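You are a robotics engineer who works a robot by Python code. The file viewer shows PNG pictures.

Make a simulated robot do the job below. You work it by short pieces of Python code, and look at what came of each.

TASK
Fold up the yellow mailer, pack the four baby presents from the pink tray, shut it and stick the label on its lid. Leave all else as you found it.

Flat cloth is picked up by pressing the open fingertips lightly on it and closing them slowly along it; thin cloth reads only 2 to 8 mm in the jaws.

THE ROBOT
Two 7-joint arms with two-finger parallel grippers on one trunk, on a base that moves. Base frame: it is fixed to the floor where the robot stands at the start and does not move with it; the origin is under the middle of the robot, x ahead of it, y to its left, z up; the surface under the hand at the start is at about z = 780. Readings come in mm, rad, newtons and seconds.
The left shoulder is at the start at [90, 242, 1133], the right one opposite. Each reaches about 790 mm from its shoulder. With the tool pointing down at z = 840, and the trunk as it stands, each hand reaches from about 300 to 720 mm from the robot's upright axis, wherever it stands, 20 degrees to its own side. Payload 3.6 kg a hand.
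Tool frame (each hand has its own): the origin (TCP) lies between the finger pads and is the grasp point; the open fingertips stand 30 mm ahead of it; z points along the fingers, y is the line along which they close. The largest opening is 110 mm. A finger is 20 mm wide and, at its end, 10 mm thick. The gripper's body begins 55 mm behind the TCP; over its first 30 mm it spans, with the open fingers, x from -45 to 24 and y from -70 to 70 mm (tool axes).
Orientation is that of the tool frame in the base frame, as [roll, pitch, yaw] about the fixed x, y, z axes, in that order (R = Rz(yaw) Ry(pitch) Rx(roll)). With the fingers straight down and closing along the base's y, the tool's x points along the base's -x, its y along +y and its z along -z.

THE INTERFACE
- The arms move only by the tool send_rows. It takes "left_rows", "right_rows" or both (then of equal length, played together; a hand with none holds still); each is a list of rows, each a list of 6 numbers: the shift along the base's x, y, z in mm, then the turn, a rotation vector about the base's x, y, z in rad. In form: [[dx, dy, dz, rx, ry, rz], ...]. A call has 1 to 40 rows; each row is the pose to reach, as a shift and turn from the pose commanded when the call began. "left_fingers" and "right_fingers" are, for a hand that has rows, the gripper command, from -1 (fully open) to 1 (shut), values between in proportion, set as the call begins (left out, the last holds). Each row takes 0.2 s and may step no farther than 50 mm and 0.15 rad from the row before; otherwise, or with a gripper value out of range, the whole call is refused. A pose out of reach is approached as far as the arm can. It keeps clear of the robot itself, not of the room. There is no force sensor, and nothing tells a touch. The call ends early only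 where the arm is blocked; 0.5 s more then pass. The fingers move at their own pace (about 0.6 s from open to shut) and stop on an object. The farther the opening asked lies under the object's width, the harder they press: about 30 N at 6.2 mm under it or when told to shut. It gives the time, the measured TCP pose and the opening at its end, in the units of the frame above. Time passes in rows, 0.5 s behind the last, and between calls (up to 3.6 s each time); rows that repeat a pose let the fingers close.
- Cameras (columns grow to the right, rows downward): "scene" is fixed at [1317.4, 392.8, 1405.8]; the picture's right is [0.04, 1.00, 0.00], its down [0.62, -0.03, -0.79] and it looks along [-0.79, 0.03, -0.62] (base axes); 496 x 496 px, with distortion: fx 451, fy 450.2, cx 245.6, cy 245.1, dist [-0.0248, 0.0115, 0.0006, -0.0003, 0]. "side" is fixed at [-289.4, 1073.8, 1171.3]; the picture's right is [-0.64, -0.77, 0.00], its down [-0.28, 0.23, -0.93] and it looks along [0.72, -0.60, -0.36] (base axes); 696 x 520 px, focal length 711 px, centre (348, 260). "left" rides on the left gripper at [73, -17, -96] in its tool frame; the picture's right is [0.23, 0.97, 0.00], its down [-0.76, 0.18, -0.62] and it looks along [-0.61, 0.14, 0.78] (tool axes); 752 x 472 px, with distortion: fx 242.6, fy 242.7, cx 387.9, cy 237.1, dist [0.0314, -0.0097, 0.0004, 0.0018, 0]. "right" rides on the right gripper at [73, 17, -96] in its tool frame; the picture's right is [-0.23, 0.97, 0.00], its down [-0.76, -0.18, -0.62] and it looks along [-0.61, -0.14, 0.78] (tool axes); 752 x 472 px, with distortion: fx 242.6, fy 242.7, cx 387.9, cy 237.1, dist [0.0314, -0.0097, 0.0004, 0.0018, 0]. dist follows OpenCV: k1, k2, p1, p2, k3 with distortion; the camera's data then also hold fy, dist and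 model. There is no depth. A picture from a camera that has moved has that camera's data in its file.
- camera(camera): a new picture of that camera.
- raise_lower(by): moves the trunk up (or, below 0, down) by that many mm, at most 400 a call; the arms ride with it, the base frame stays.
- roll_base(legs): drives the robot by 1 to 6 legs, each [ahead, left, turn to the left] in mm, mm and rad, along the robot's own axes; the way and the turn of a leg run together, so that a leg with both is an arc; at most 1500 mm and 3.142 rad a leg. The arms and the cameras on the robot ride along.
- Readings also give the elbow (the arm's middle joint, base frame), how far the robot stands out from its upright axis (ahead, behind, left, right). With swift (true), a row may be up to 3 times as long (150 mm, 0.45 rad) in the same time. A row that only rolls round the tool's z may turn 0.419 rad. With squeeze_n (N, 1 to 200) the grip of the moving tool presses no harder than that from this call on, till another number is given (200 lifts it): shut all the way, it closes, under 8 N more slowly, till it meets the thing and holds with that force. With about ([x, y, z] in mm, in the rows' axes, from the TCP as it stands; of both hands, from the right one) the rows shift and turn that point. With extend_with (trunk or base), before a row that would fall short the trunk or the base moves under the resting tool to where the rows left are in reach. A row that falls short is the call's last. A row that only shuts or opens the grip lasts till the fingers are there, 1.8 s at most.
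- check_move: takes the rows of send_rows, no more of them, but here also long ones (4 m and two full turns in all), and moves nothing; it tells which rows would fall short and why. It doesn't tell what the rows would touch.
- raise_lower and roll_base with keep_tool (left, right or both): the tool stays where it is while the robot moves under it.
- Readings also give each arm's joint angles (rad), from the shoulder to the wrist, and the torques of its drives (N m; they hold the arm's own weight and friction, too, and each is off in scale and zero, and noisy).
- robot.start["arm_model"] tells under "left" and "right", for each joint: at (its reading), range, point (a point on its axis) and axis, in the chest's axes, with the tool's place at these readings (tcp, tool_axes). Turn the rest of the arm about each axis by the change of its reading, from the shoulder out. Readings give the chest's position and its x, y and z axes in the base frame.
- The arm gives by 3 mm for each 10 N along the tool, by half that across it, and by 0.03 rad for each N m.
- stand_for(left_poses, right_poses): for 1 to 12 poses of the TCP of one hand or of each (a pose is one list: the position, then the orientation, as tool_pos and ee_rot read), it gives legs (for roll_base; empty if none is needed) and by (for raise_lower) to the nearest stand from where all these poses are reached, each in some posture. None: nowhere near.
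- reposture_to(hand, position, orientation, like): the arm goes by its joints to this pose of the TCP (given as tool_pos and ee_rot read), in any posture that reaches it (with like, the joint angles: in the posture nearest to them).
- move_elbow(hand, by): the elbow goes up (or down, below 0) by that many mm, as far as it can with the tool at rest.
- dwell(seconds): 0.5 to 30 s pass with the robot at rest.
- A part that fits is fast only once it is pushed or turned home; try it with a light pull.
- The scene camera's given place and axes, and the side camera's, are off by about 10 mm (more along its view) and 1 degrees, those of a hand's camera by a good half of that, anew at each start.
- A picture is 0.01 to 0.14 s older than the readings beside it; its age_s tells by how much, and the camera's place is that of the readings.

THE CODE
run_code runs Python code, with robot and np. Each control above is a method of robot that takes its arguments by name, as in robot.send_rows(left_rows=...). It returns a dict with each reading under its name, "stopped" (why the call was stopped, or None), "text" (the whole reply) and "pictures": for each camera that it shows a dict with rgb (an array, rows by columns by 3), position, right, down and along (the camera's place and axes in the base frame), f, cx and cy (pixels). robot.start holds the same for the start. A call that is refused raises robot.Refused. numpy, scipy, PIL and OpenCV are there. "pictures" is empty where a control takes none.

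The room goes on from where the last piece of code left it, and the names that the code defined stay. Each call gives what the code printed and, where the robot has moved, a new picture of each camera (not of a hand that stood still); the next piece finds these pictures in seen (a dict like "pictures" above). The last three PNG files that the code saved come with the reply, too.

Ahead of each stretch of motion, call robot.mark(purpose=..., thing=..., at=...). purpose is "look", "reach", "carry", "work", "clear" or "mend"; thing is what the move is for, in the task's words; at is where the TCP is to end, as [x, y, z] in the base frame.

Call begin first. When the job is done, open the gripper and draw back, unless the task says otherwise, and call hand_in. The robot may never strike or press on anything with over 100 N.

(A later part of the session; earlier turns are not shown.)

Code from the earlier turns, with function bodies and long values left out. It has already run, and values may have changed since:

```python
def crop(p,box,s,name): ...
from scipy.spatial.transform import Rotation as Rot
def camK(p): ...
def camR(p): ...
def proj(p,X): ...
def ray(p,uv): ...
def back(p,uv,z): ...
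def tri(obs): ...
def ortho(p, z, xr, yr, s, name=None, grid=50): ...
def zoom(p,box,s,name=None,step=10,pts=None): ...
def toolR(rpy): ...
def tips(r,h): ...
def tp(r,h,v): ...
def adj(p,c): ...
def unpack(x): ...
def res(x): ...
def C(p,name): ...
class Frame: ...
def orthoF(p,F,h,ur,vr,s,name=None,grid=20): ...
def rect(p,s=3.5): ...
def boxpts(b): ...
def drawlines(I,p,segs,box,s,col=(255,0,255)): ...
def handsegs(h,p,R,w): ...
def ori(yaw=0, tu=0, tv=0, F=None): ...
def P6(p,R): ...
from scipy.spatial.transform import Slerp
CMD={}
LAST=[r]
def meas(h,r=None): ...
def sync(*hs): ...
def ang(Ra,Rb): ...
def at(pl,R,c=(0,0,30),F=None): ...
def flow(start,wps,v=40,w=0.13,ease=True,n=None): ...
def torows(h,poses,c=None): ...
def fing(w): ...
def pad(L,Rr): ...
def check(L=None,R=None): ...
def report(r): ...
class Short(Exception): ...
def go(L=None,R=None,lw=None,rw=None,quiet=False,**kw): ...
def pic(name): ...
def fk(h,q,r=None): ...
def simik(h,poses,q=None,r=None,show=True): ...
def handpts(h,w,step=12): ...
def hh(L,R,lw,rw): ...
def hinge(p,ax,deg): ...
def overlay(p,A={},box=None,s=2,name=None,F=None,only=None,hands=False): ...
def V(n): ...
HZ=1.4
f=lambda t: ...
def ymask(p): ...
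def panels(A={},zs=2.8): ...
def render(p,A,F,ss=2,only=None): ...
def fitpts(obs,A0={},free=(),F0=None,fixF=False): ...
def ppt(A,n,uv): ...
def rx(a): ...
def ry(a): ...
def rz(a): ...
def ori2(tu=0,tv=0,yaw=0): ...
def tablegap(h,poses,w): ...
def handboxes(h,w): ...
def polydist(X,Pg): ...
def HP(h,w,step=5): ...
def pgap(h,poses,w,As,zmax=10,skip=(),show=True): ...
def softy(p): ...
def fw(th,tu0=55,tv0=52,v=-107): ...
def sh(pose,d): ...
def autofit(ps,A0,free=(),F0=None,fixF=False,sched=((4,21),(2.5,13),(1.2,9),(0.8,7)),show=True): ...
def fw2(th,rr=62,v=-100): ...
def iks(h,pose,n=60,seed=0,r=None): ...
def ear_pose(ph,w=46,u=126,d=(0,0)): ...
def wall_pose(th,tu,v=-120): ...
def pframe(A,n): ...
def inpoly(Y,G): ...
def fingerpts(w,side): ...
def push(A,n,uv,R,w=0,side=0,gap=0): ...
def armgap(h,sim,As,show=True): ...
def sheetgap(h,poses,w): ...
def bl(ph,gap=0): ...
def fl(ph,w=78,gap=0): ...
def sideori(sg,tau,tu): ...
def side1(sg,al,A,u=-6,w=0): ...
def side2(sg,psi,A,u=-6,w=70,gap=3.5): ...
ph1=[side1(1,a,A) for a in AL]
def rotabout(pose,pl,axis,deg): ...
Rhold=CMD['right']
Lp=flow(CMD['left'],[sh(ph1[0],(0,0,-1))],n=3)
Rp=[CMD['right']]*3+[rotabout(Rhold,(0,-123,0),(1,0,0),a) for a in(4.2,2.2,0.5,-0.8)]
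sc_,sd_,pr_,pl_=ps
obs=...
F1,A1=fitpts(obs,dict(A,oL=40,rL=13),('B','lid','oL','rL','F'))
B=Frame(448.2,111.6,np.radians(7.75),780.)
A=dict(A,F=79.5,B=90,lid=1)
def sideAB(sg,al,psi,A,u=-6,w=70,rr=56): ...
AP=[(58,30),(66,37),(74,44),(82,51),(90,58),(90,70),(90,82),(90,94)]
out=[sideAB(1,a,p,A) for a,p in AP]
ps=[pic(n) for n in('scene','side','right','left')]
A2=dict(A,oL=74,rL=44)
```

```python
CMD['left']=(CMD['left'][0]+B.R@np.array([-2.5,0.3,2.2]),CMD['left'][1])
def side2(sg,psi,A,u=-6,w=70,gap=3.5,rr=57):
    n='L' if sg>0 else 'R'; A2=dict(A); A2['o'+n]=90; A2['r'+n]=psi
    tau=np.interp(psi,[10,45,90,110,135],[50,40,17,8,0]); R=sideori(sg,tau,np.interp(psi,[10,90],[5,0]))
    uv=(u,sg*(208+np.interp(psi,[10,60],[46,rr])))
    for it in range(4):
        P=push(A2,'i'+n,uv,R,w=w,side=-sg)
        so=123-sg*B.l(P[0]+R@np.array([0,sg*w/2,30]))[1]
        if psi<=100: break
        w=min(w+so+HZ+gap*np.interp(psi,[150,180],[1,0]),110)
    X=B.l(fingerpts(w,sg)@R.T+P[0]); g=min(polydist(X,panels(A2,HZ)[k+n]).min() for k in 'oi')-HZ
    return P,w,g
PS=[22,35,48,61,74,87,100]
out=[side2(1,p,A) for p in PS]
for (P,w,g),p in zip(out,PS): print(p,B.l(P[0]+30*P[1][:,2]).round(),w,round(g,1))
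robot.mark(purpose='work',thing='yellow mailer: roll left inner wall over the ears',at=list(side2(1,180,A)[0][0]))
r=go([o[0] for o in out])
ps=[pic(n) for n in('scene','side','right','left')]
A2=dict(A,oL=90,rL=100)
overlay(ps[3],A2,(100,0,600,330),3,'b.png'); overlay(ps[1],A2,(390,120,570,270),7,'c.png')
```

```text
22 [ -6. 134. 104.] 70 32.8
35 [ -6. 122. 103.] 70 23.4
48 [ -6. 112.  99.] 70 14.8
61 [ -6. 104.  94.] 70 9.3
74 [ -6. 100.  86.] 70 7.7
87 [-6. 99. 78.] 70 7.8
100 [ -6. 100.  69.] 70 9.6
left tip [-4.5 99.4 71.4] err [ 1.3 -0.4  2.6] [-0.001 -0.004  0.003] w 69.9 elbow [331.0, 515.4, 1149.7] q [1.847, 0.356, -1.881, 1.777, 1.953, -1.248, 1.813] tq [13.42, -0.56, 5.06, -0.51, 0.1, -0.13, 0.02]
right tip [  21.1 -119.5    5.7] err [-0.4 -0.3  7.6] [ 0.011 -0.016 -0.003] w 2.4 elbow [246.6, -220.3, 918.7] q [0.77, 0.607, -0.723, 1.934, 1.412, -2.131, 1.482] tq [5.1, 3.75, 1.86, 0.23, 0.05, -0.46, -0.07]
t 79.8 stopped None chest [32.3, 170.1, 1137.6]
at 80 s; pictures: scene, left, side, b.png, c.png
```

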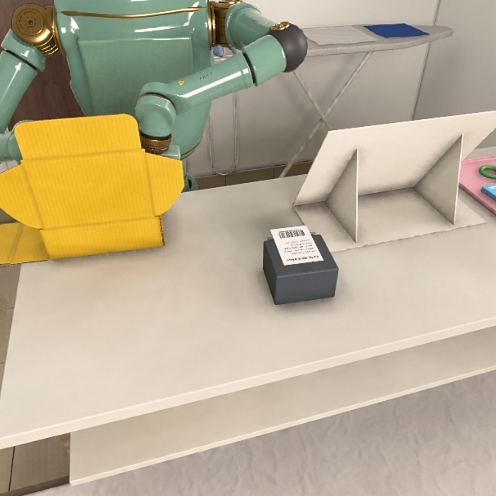

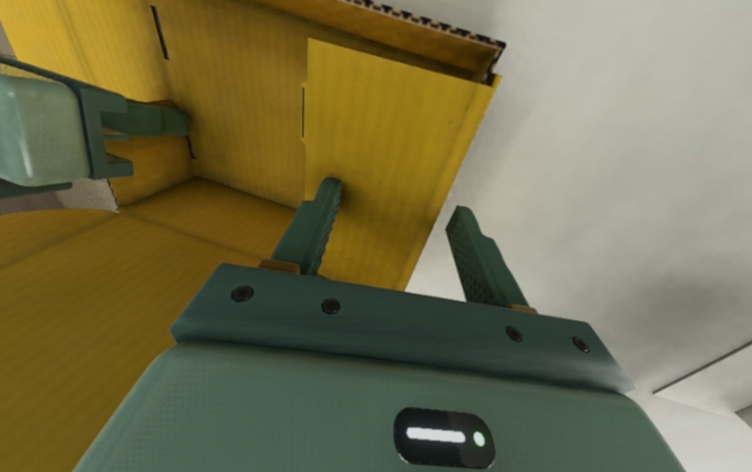

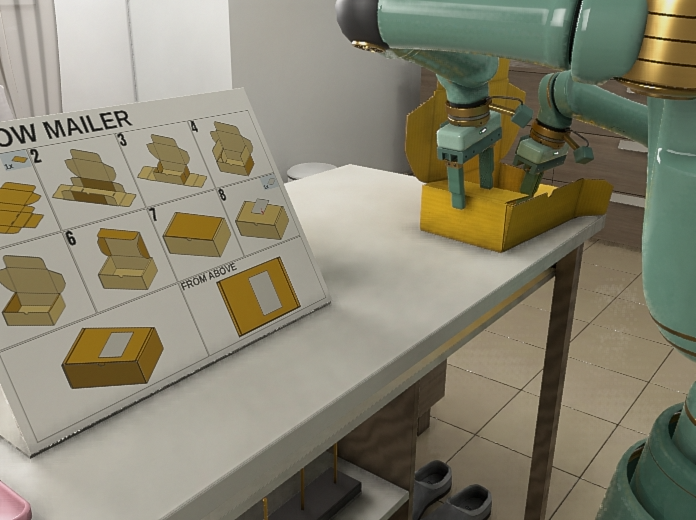

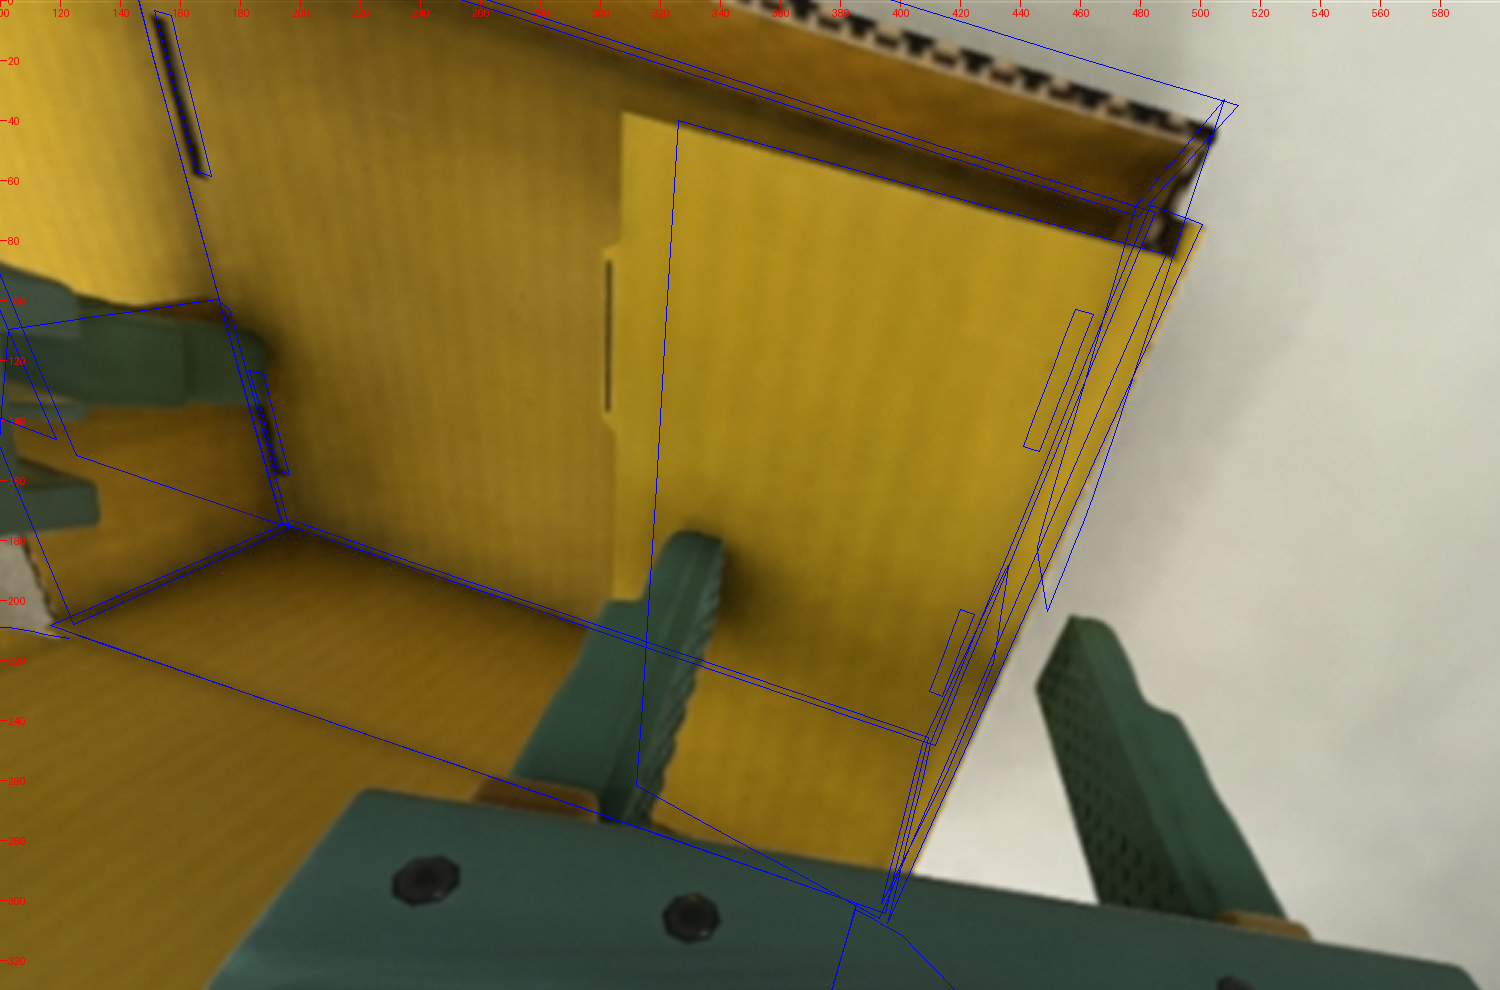

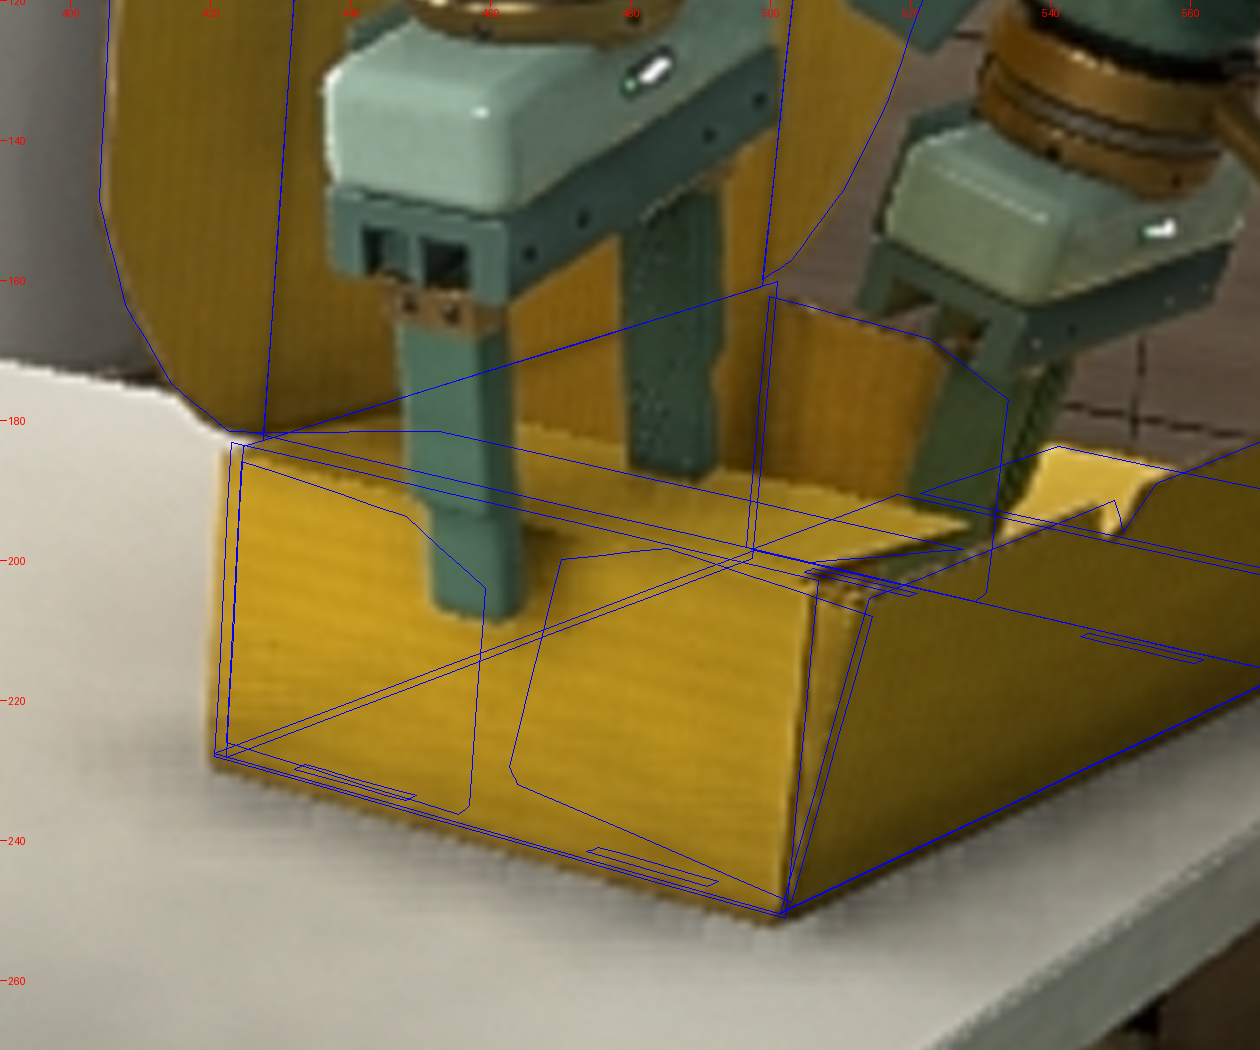

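```python
def closing(sg,A,w0=70,rate=35.,u=-6):
    pss=np.arange(102,181,3.); T=[side2(sg,p,A,u=u) for p in pss]; ws=np.array([t[1] for t in T]); out=[]
    for k in range(1,12):
        w=w0-rate*(0.2*k+0.2); psi=np.interp(-w,-ws,pss); out.append(side2(sg,psi,A,u=u)[0]); print(k,round(w),round(psi),B.l(out[-1][0]+30*out[-1][1][:,2]).round(1))
        if psi>=180: break
    return out
Lp=closing(1,A)
Lp=flow(CMD['left'],[Lp[0]],n=1)[:0]+Lp
if ang(CMD['left'][1],Lp[0][1])>0.145: Lp[0]=(Lp[0][0],Slerp([0,1],Rot.from_matrix([CMD['left'][1],Lp[0][1]]))(0.14/ang(CMD['left'][1],Lp[0][1])).as_matrix())
r=go(Lp+[Lp[-1]],lw=0,squeeze_n=30)
ps=[pic(n) for n in('scene','side','right','left')]
A2=dict(A,oL=90,rL=180,F=85)
zoom(ps[3],(250,0,550,330),4,'b.png',20); overlay(ps[1],A2,(390,120,570,270),7,'c.png')
```

```text
1 56 123 [ -6. 100.  53.]
2 49 136 [ -6.  103.4  44.5]
3 42 147 [ -6.  106.9  37.2]
4 35 155 [ -6.  109.8  32.3]
5 28 162 [ -6.  112.5  28.7]
6 21 169 [ -6.  115.2  26.1]
7 14 175 [ -6.  117.9  24.3]
8 7 180 [ -6.  120.   23.4]
clock: 81.8
left_tool_pos: [432.1, 223.1, 857.1]
left_ee_rot: [-3.107, 0.012, -3.001]
left_width: 17.3
left_joint angles: [1.869, 0.241, -1.969, 1.691, 2.004, -1.363, 1.881]
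left_joint torques: [13.1, -0.5, 5.45, -0.82, 0.21, -0.03, -0.14]
left_elbow: [341.2, 482.3, 1150.6]
right_tool_pos: [481.2, -5.7, 813.7]
right_ee_rot: [-3.141, 0.259, -3.032]
right_width: 2.4
right_joint angles: [0.778, 0.607, -0.721, 1.925, 1.419, -2.138, 1.501]
right_joint torques: [9.5, 1.79, 4.49, 4.46, -0.08, -0.07, -0.2]
right_elbow: [245.8, -219.7, 917.6]
left joints allow a turn about the tool's z of: [5.061, -1.571]
trunk travel left (down, up): [-251.0, 513.0]
robot x, y, heading: [-34.6, 163.9, 0.068]
stands out: [534.0, 296.0, 355.0, 480.0]
chest position: [33.3, 171.5, 1137.6]
chest axes: [[0.978, 0.0696, -0.1964], [-0.071, 0.9975, 0.0001], [0.1959, 0.0138, 0.9805]]
stopped in row 9 (left hand): the arm was blocked; the commanded pose is now the measured one
left tip [ -0.6 111.6  47.1] err [ 5.1 -7.3 23.7] [-0.035 -0.012  0.005] w 17.3 elbow [341.2, 482.3, 1150.6] q [1.869, 0.241, -1.969, 1.691, 2.004, -1.363, 1.881] tq [13.1, -0.5, 5.45, -0.82, 0.21, -0.03, -0.14]
right tip [  24.6 -120.9    4.7] err [ 3.1 -1.5  6.6] [ 0.013 -0.015 -0.023] w 2.4 elbow [245.8, -219.7, 917.6] q [0.778, 0.607, -0.721, 1.925, 1.419, -2.138, 1.501] tq [9.5, 1.79, 4.49, 4.46, -0.08, -0.07, -0.2]
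t 81.8 stopped stopped in row 9 (left hand): the arm was blocked; the commanded pose is now the measured one chest [33.3, 171.5, 1137.6]
Traceback (most recent call last):
  File "code60", line 11, in <module>
    r=go(Lp+[Lp[-1]],lw=0,squeeze_n=30)
  File "code10", line 63, in go
    print(r['text']); report(r); raise Short()
                                 ^^^^^^^^^^^^^
Short
at 82 s; pictures: scene, right, left, side
```

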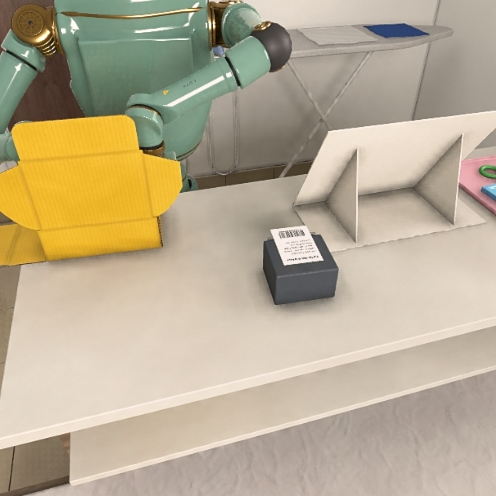

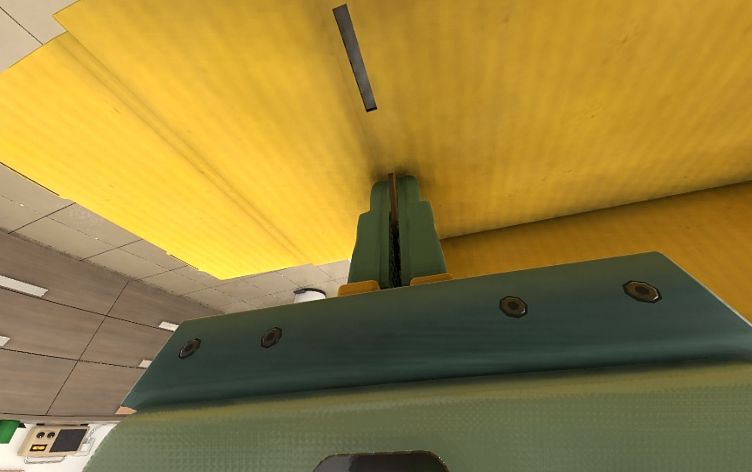

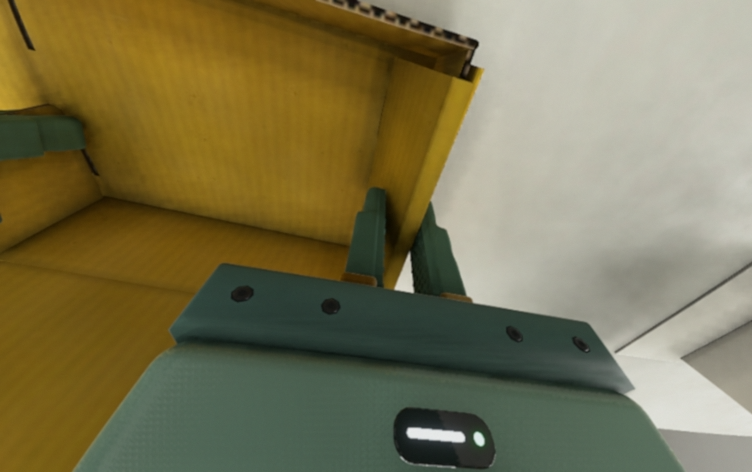

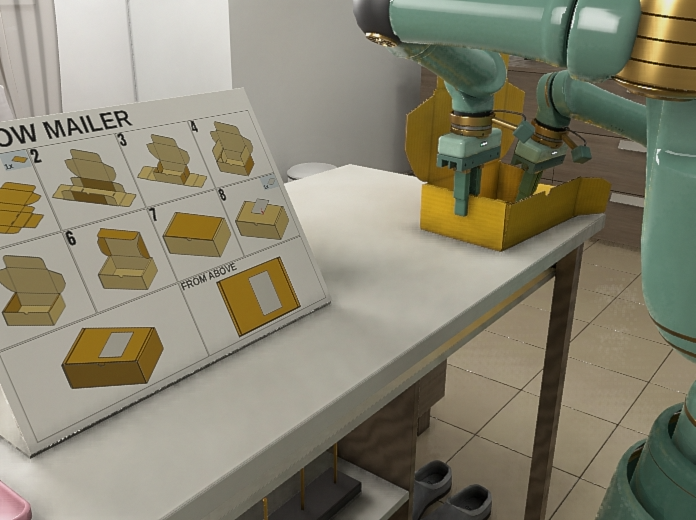

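```python
sync()
ps=[pic(n) for n in('scene','side','right','left')]
sc_,sd_,pr_,pl_=ps
zoom(pl_,(280,0,520,300),5,'a.png',20); zoom(sd_,(400,130,560,265),8,'b.png')
overlay(pl_,dict(A,oL=90,rL=170,F=83),(0,0,560,300),2.7,'c.png')
print(LAST[0]['right_joint torques'], robot.camera(camera='side')['text'][:900])
```

```text
[9.5, 1.79, 4.49, 4.46, -0.08, -0.07, -0.2] taken
at 82 s; pictures: a.png, b.png, c.png
```

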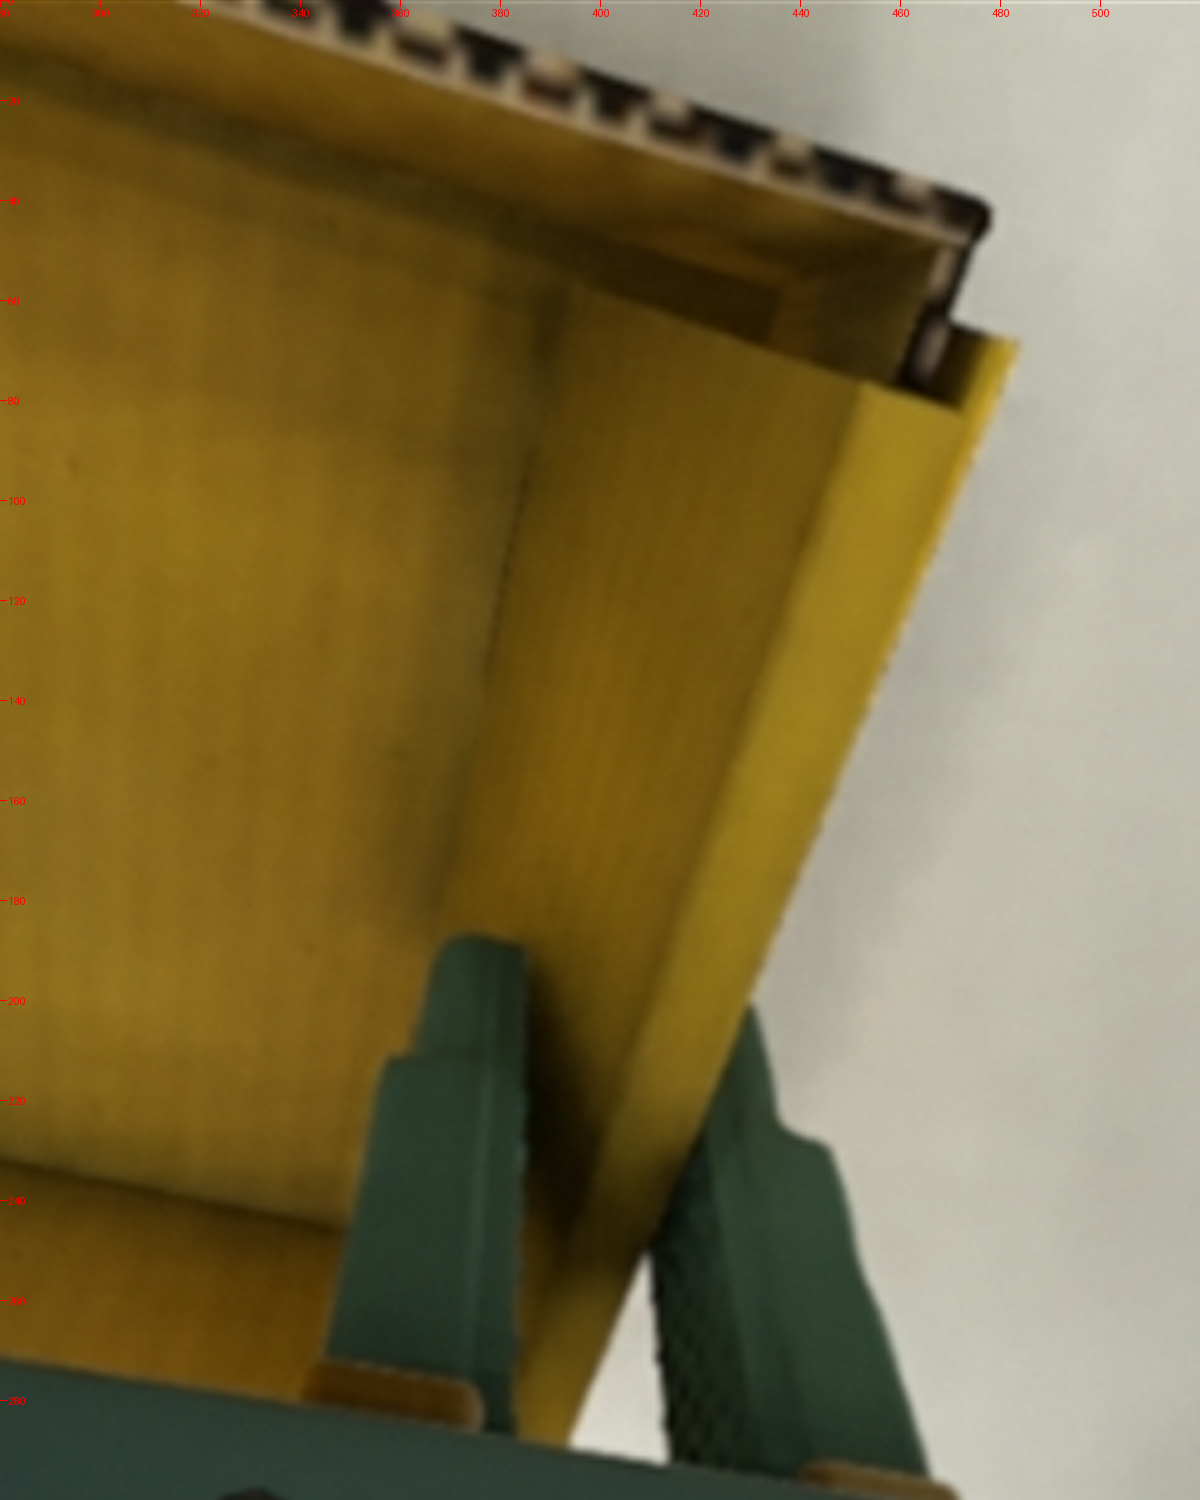

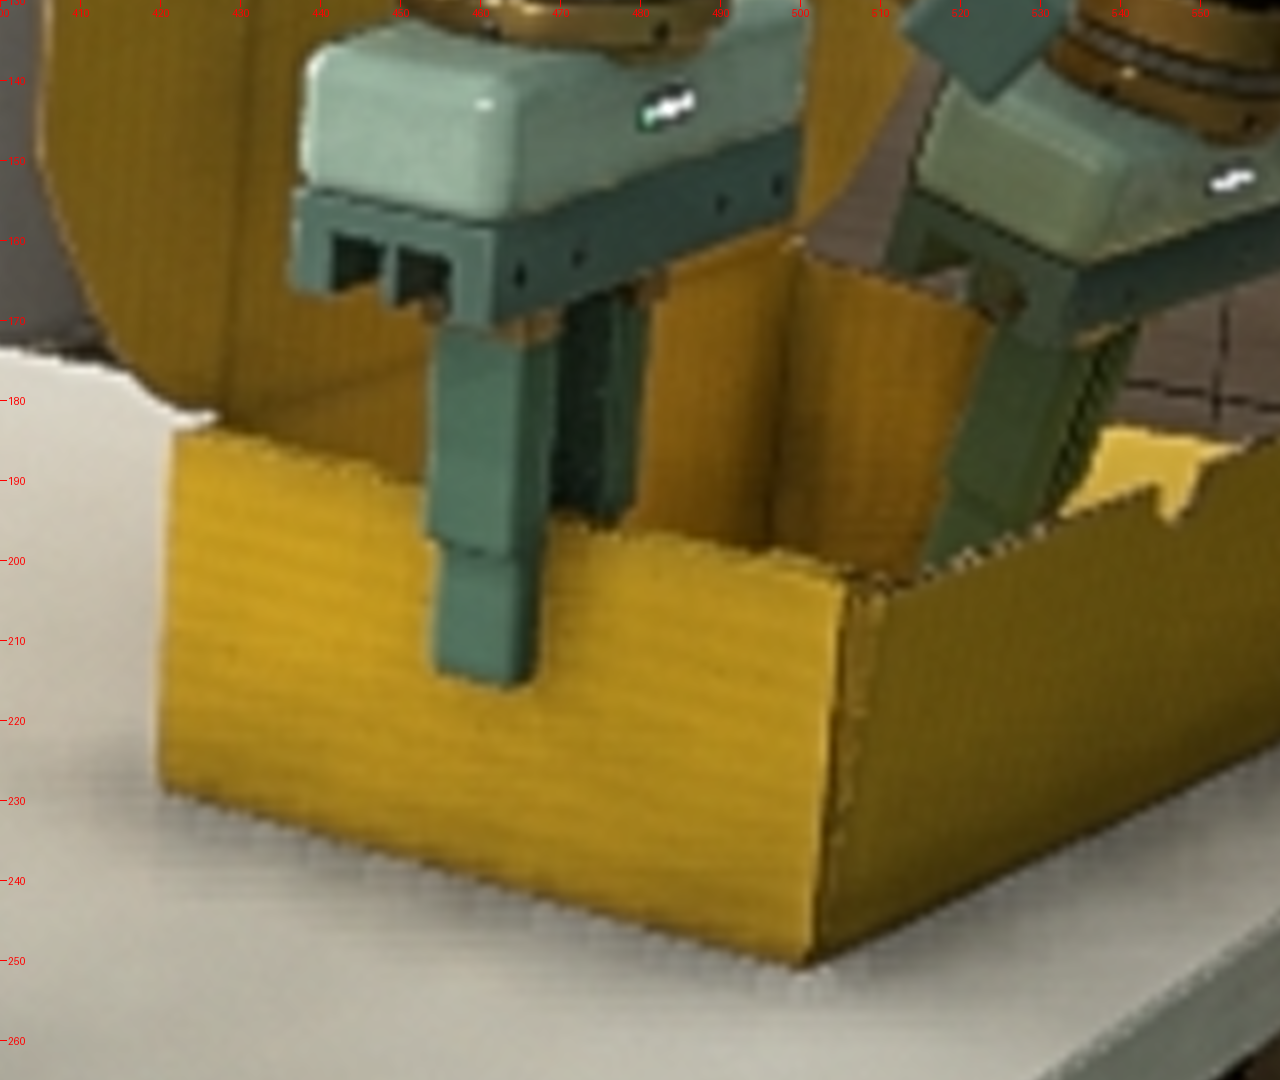

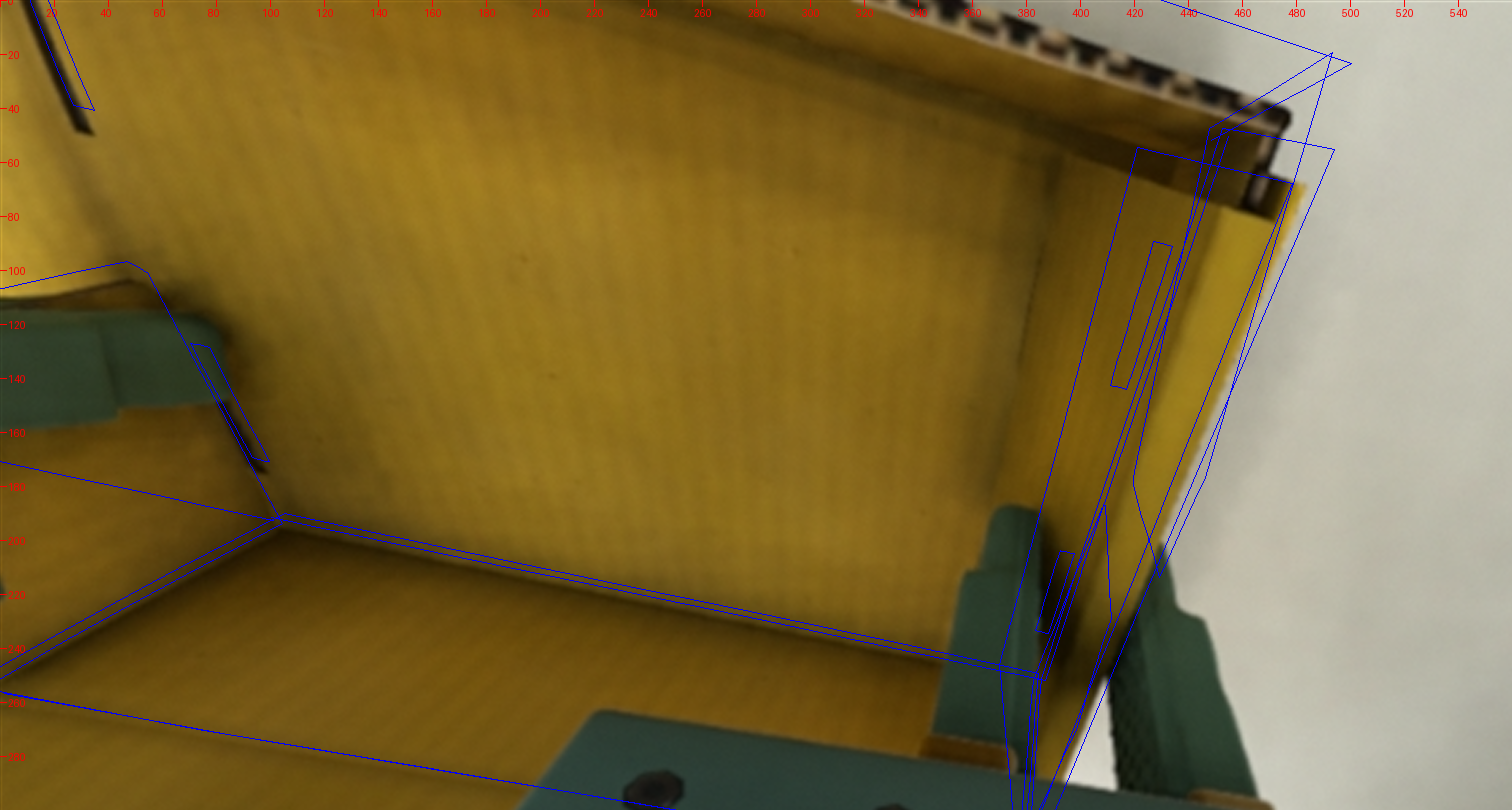

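```python
obs=[(pl_,'base',(-25.5,-116.8),(31,49)),(pl_,'base',(58,-116.8),(96,174)),(pl_,'base',(77.6,-118.6),(105,196)),(pl_,'oL',(-80,202),(482,68)),(pl_,'F',(-157,120),(474,47)),
(pr_,'base',(-25.5,-116.8),(371,111)),(pr_,'base',(-58,-116.8),(339,6)),(sd_,'base',(-80,124),(501,249.7)),(sd_,'base',(80,124),(420,227.3)),(sd_,'oL',(-80,202),(505.5,202.5)),(sd_,'oL',(80,202),(422.5,183.5)),(sd_,'F',(-157,120),(511,204.5))]
F1,A1=fitpts(obs,dict(A,oL=90,F=84),('oL','F'))
def backpl(p,uv,F,ax,val):
    o=F.l(p['position']); v=ray(p,uv)@F.R; return o+v*((val-o[ax])/v[:,ax])[:,None]
print('foot',backpl(pl_,[(394,57),(385,95),(378,130),(369,180)],F1,2,3.5).round(1))
print('near end',backpl(pl_,[(394,57),(452.5,76),(472.5,82)],F1,0,-75).round(1))
p,R=meas('left'); print('pads',F1.l(p+R@np.array([0,-8.6,30])).round(1),F1.l(p+R@np.array([0,8.6,30])).round(1),F1.l(p+R@np.array([0,8.6,0])).round(1))
```

```text
frame [452.8 108.5 780. ] 8.02 {'oL': np.float64(88.6), 'F': np.float64(85.3)} res [-2.3 -1.3 -1.4  0.7 -1.  -0.7  0.3 -0.9  3.2  0.8  0.6  1.4 -0.6  1.4 -0.1 -0.1 -0.6 -0.6  0.2 -0.4 -0.7 -0.9 -1.9 -1.6]
foot [[-71.9  94.8   3.5]
 [-52.6  94.1   3.5]
 [-31.7  94.2   3.5]
 [  5.6  95.1   3.5]]
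near end [[-75.   95.4  61.4]
 [-75.  117.7  68.2]
 [-75.  125.5  68.6]]
pads [ -4.1 106.7  47.4] [ -4.1 123.9  46.8] [ -4.5 124.9  76.8]
at 82 s; pictures: none, as the robot has not moved
```

```python
B=Frame(452.3,108.8,np.radians(8.0),780.); A=dict(A,F=85,oL=89,rL=164)
Rv=ori()
robot.mark(purpose='mend',thing='yellow mailer: left inner wall, grip lower',at=list(at((-2,120,11),Rv)[0]))
Lp=[at((-3,112.5,47),Rv),at((-3,111.5,38),Rv),at((-2,111.5,24),Rv),at((-2,112,13),Rv),at((-2,115.5,11),Rv)]
r=go(Lp,[(CMD['right'][0]+np.array([0,0,-5.]),CMD['right'][1])],lw=33)
pl_=pic('left'); zoom(pl_,(280,0,520,300),4,'a.png',20)
```

```text
left tip [ -4.6 113.4  10.2] err [-2.6 -2.1 -0.8] [-0.002  0.003 -0.   ] w 34.6 elbow [342.5, 468.5, 1128.7] q [1.792, 0.192, -2.0, 1.604, 1.969, -1.349, 1.855] tq [13.0, 2.68, 2.84, -1.1, -0.37, -1.16, -0.03]
right tip [  20.3 -117.7    4.5] err [-0.1 -0.1  4.8] [ 0.001 -0.001 -0.002] w 2.4 elbow [246.1, -217.5, 920.9] q [0.777, 0.606, -0.721, 1.922, 1.41, -2.131, 1.494] tq [4.95, 3.69, 1.7, 0.99, 0.32, -0.63, -0.18]
t 83.0 stopped None chest [32.7, 171.0, 1137.2]
at 83 s; pictures: scene, left, side, a.png
```

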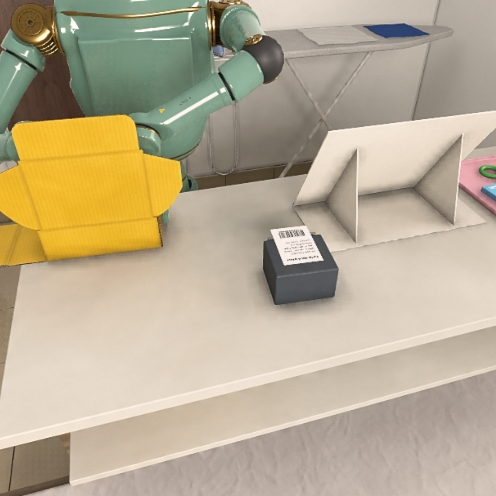

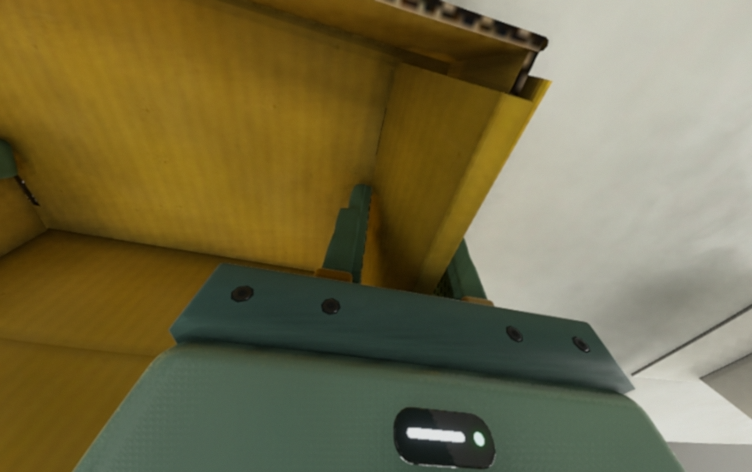

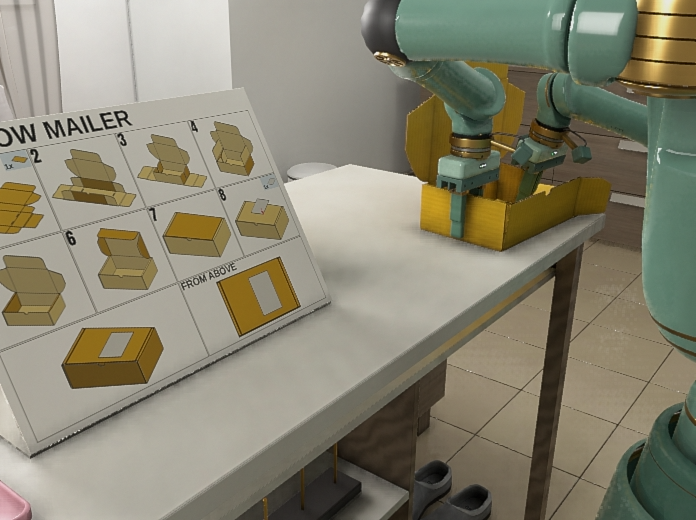

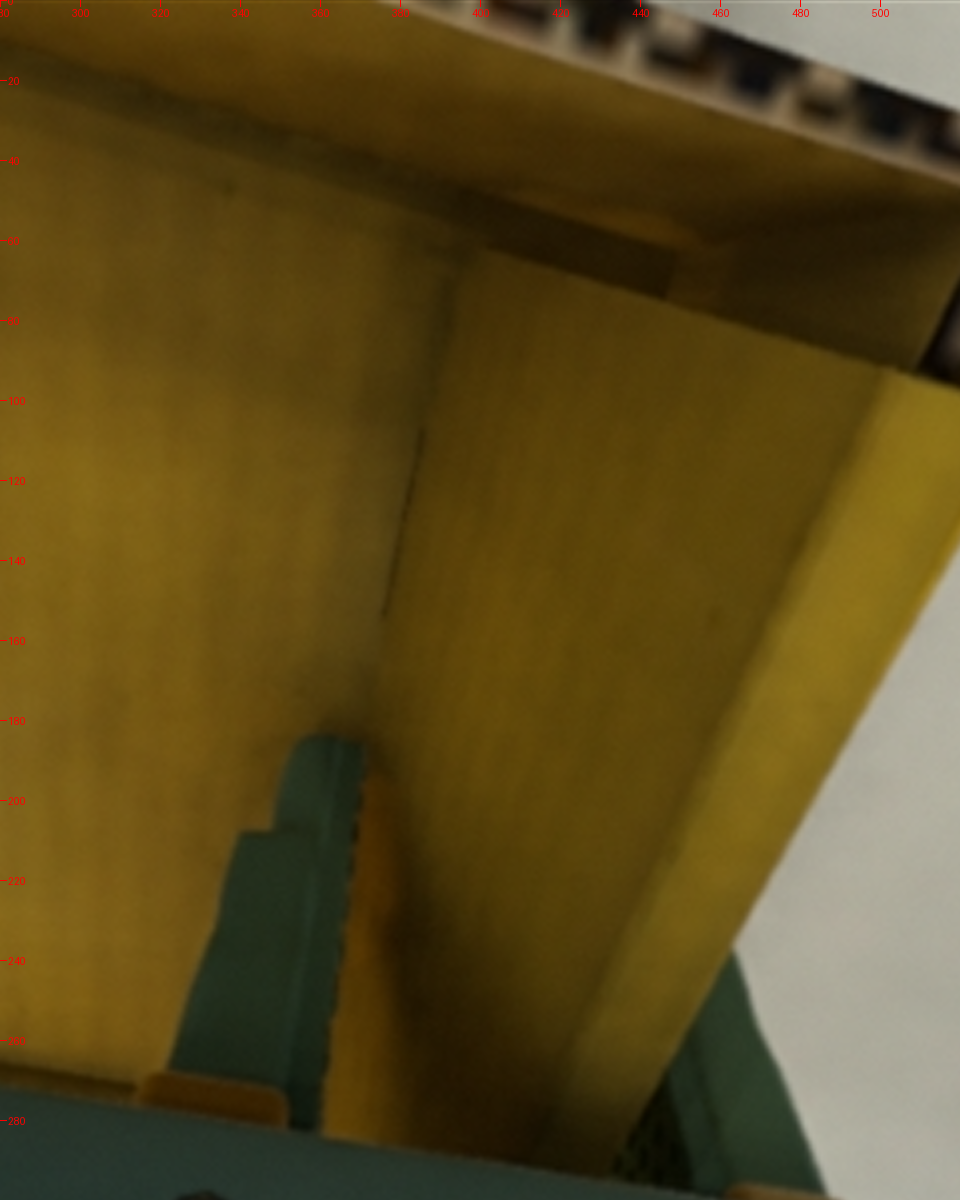

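```python
robot.mark(purpose='work',thing='yellow mailer: press left inner wall out against the ears',at=list(at((-2,120.5,13),Rv)[0]))
r=go([at((-2,119.5,12),Rv),at((-2,120.8,13),Rv),at((-2,120.8,13),Rv),at((-2,120.8,13),Rv)],lw=0,squeeze_n=30)
print(r['text'][-400:])
pl_=pic('left'); zoom(pl_,(280,0,560,300),4,'a.png',20)
```

```text
left tip [ -4.5 119.5  10.3] err [-2.4 -1.4 -2.7] [0.004 0.001 0.002] w 8.7 elbow [342.4, 473.6, 1127.6] q [1.798, 0.208, -2.005, 1.623, 1.965, -1.353, 1.859] tq [14.3, 0.07, 5.21, -1.01, -0.37, -0.22, -0.07]
right tip [  20.4 -118.1    5.1] err [-0.1 -0.5  5.4] [ 0.001 -0.002  0.001] w 2.4 elbow [245.4, -220.8, 921.1] q [0.775, 0.606, -0.721, 1.923, 1.408, -2.128, 1.491] tq [5.39, 2.82, 1.93, 1.18, 0.24, -0.13, -0.07]
t 83.9 stopped None chest [32.2, 171.4, 1137.1]
 2.82, 1.93, 1.18, 0.24, -0.13, -0.07]
right_elbow: [245.4, -220.8, 921.1]
left joints allow a turn about the tool's z of: [5.061, -1.571]
trunk travel left (down, up): [-251.0, 513.0]
robot x, y, heading: [-34.7, 163.8, 0.066]
stands out: [533.0, 296.0, 348.0, 480.0]
chest position: [32.2, 171.4, 1137.1]
chest axes: [[0.9784, 0.0691, -0.1948], [-0.0705, 0.9975, -0.0002], [0.1943, 0.0139, 0.9808]]
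at 84 s; pictures: scene, left, side, a.png
```

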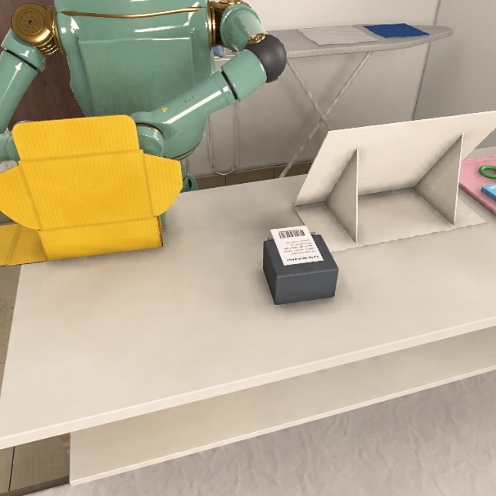

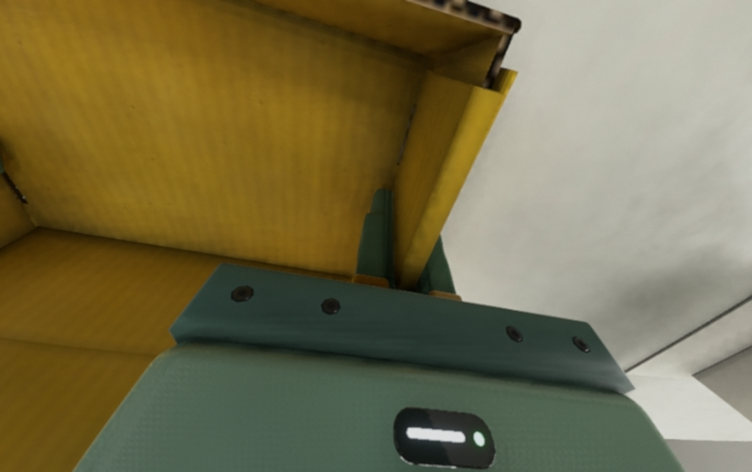

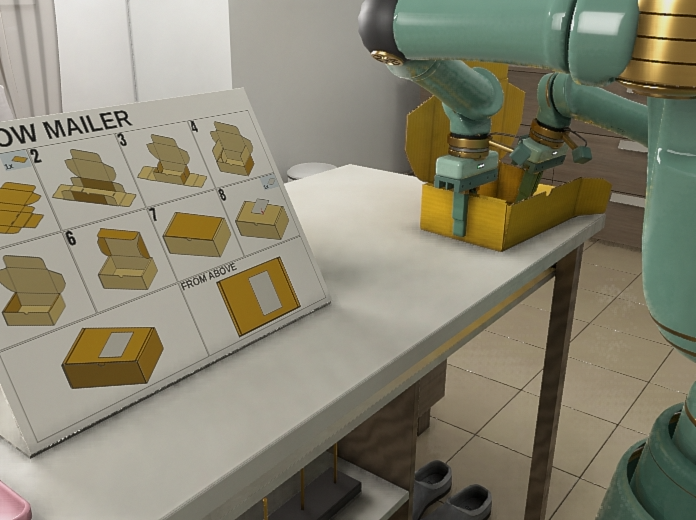

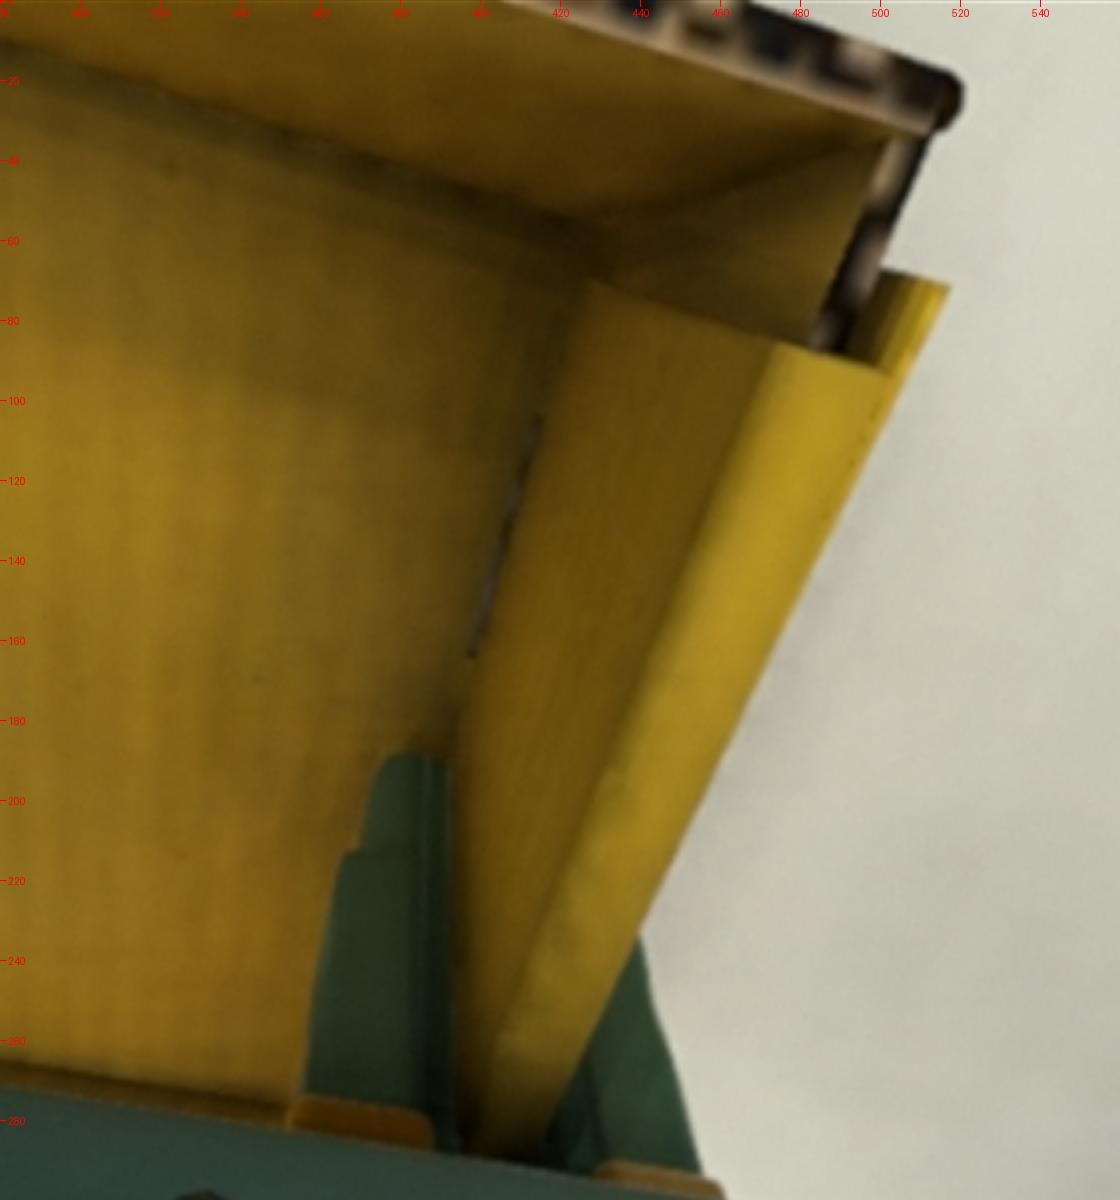

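```python
import inspect
pL=pic('left'); pS=pic('scene'); pD=pic('side'); pR=pic('right')
zoom(pL,(0,0,752,472),2,'a.png',step=50)
zoom(pS,(100,100,400,400),4,'b.png',step=20)
zoom(pR,(0,0,752,472),2,'c.png',step=50)
report(LAST[0])
```

```text
left tip [ -4.5 119.5  10.3] err [-2.4 -1.4 -2.7] [0.004 0.001 0.002] w 8.7 elbow [342.4, 473.6, 1127.6] q [1.798, 0.208, -2.005, 1.623, 1.965, -1.353, 1.859] tq [14.3, 0.07, 5.21, -1.01, -0.37, -0.22, -0.07]
right tip [  20.4 -118.1    5.1] err [-0.1 -0.5  5.4] [ 0.001 -0.002  0.001] w 2.4 elbow [245.4, -220.8, 921.1] q [0.775, 0.606, -0.721, 1.923, 1.408, -2.128, 1.491] tq [5.39, 2.82, 1.93, 1.18, 0.24, -0.13, -0.07]
t 83.9 stopped None chest [32.2, 171.4, 1137.1]
at 84 s; pictures: a.png, b.png, c.png
```

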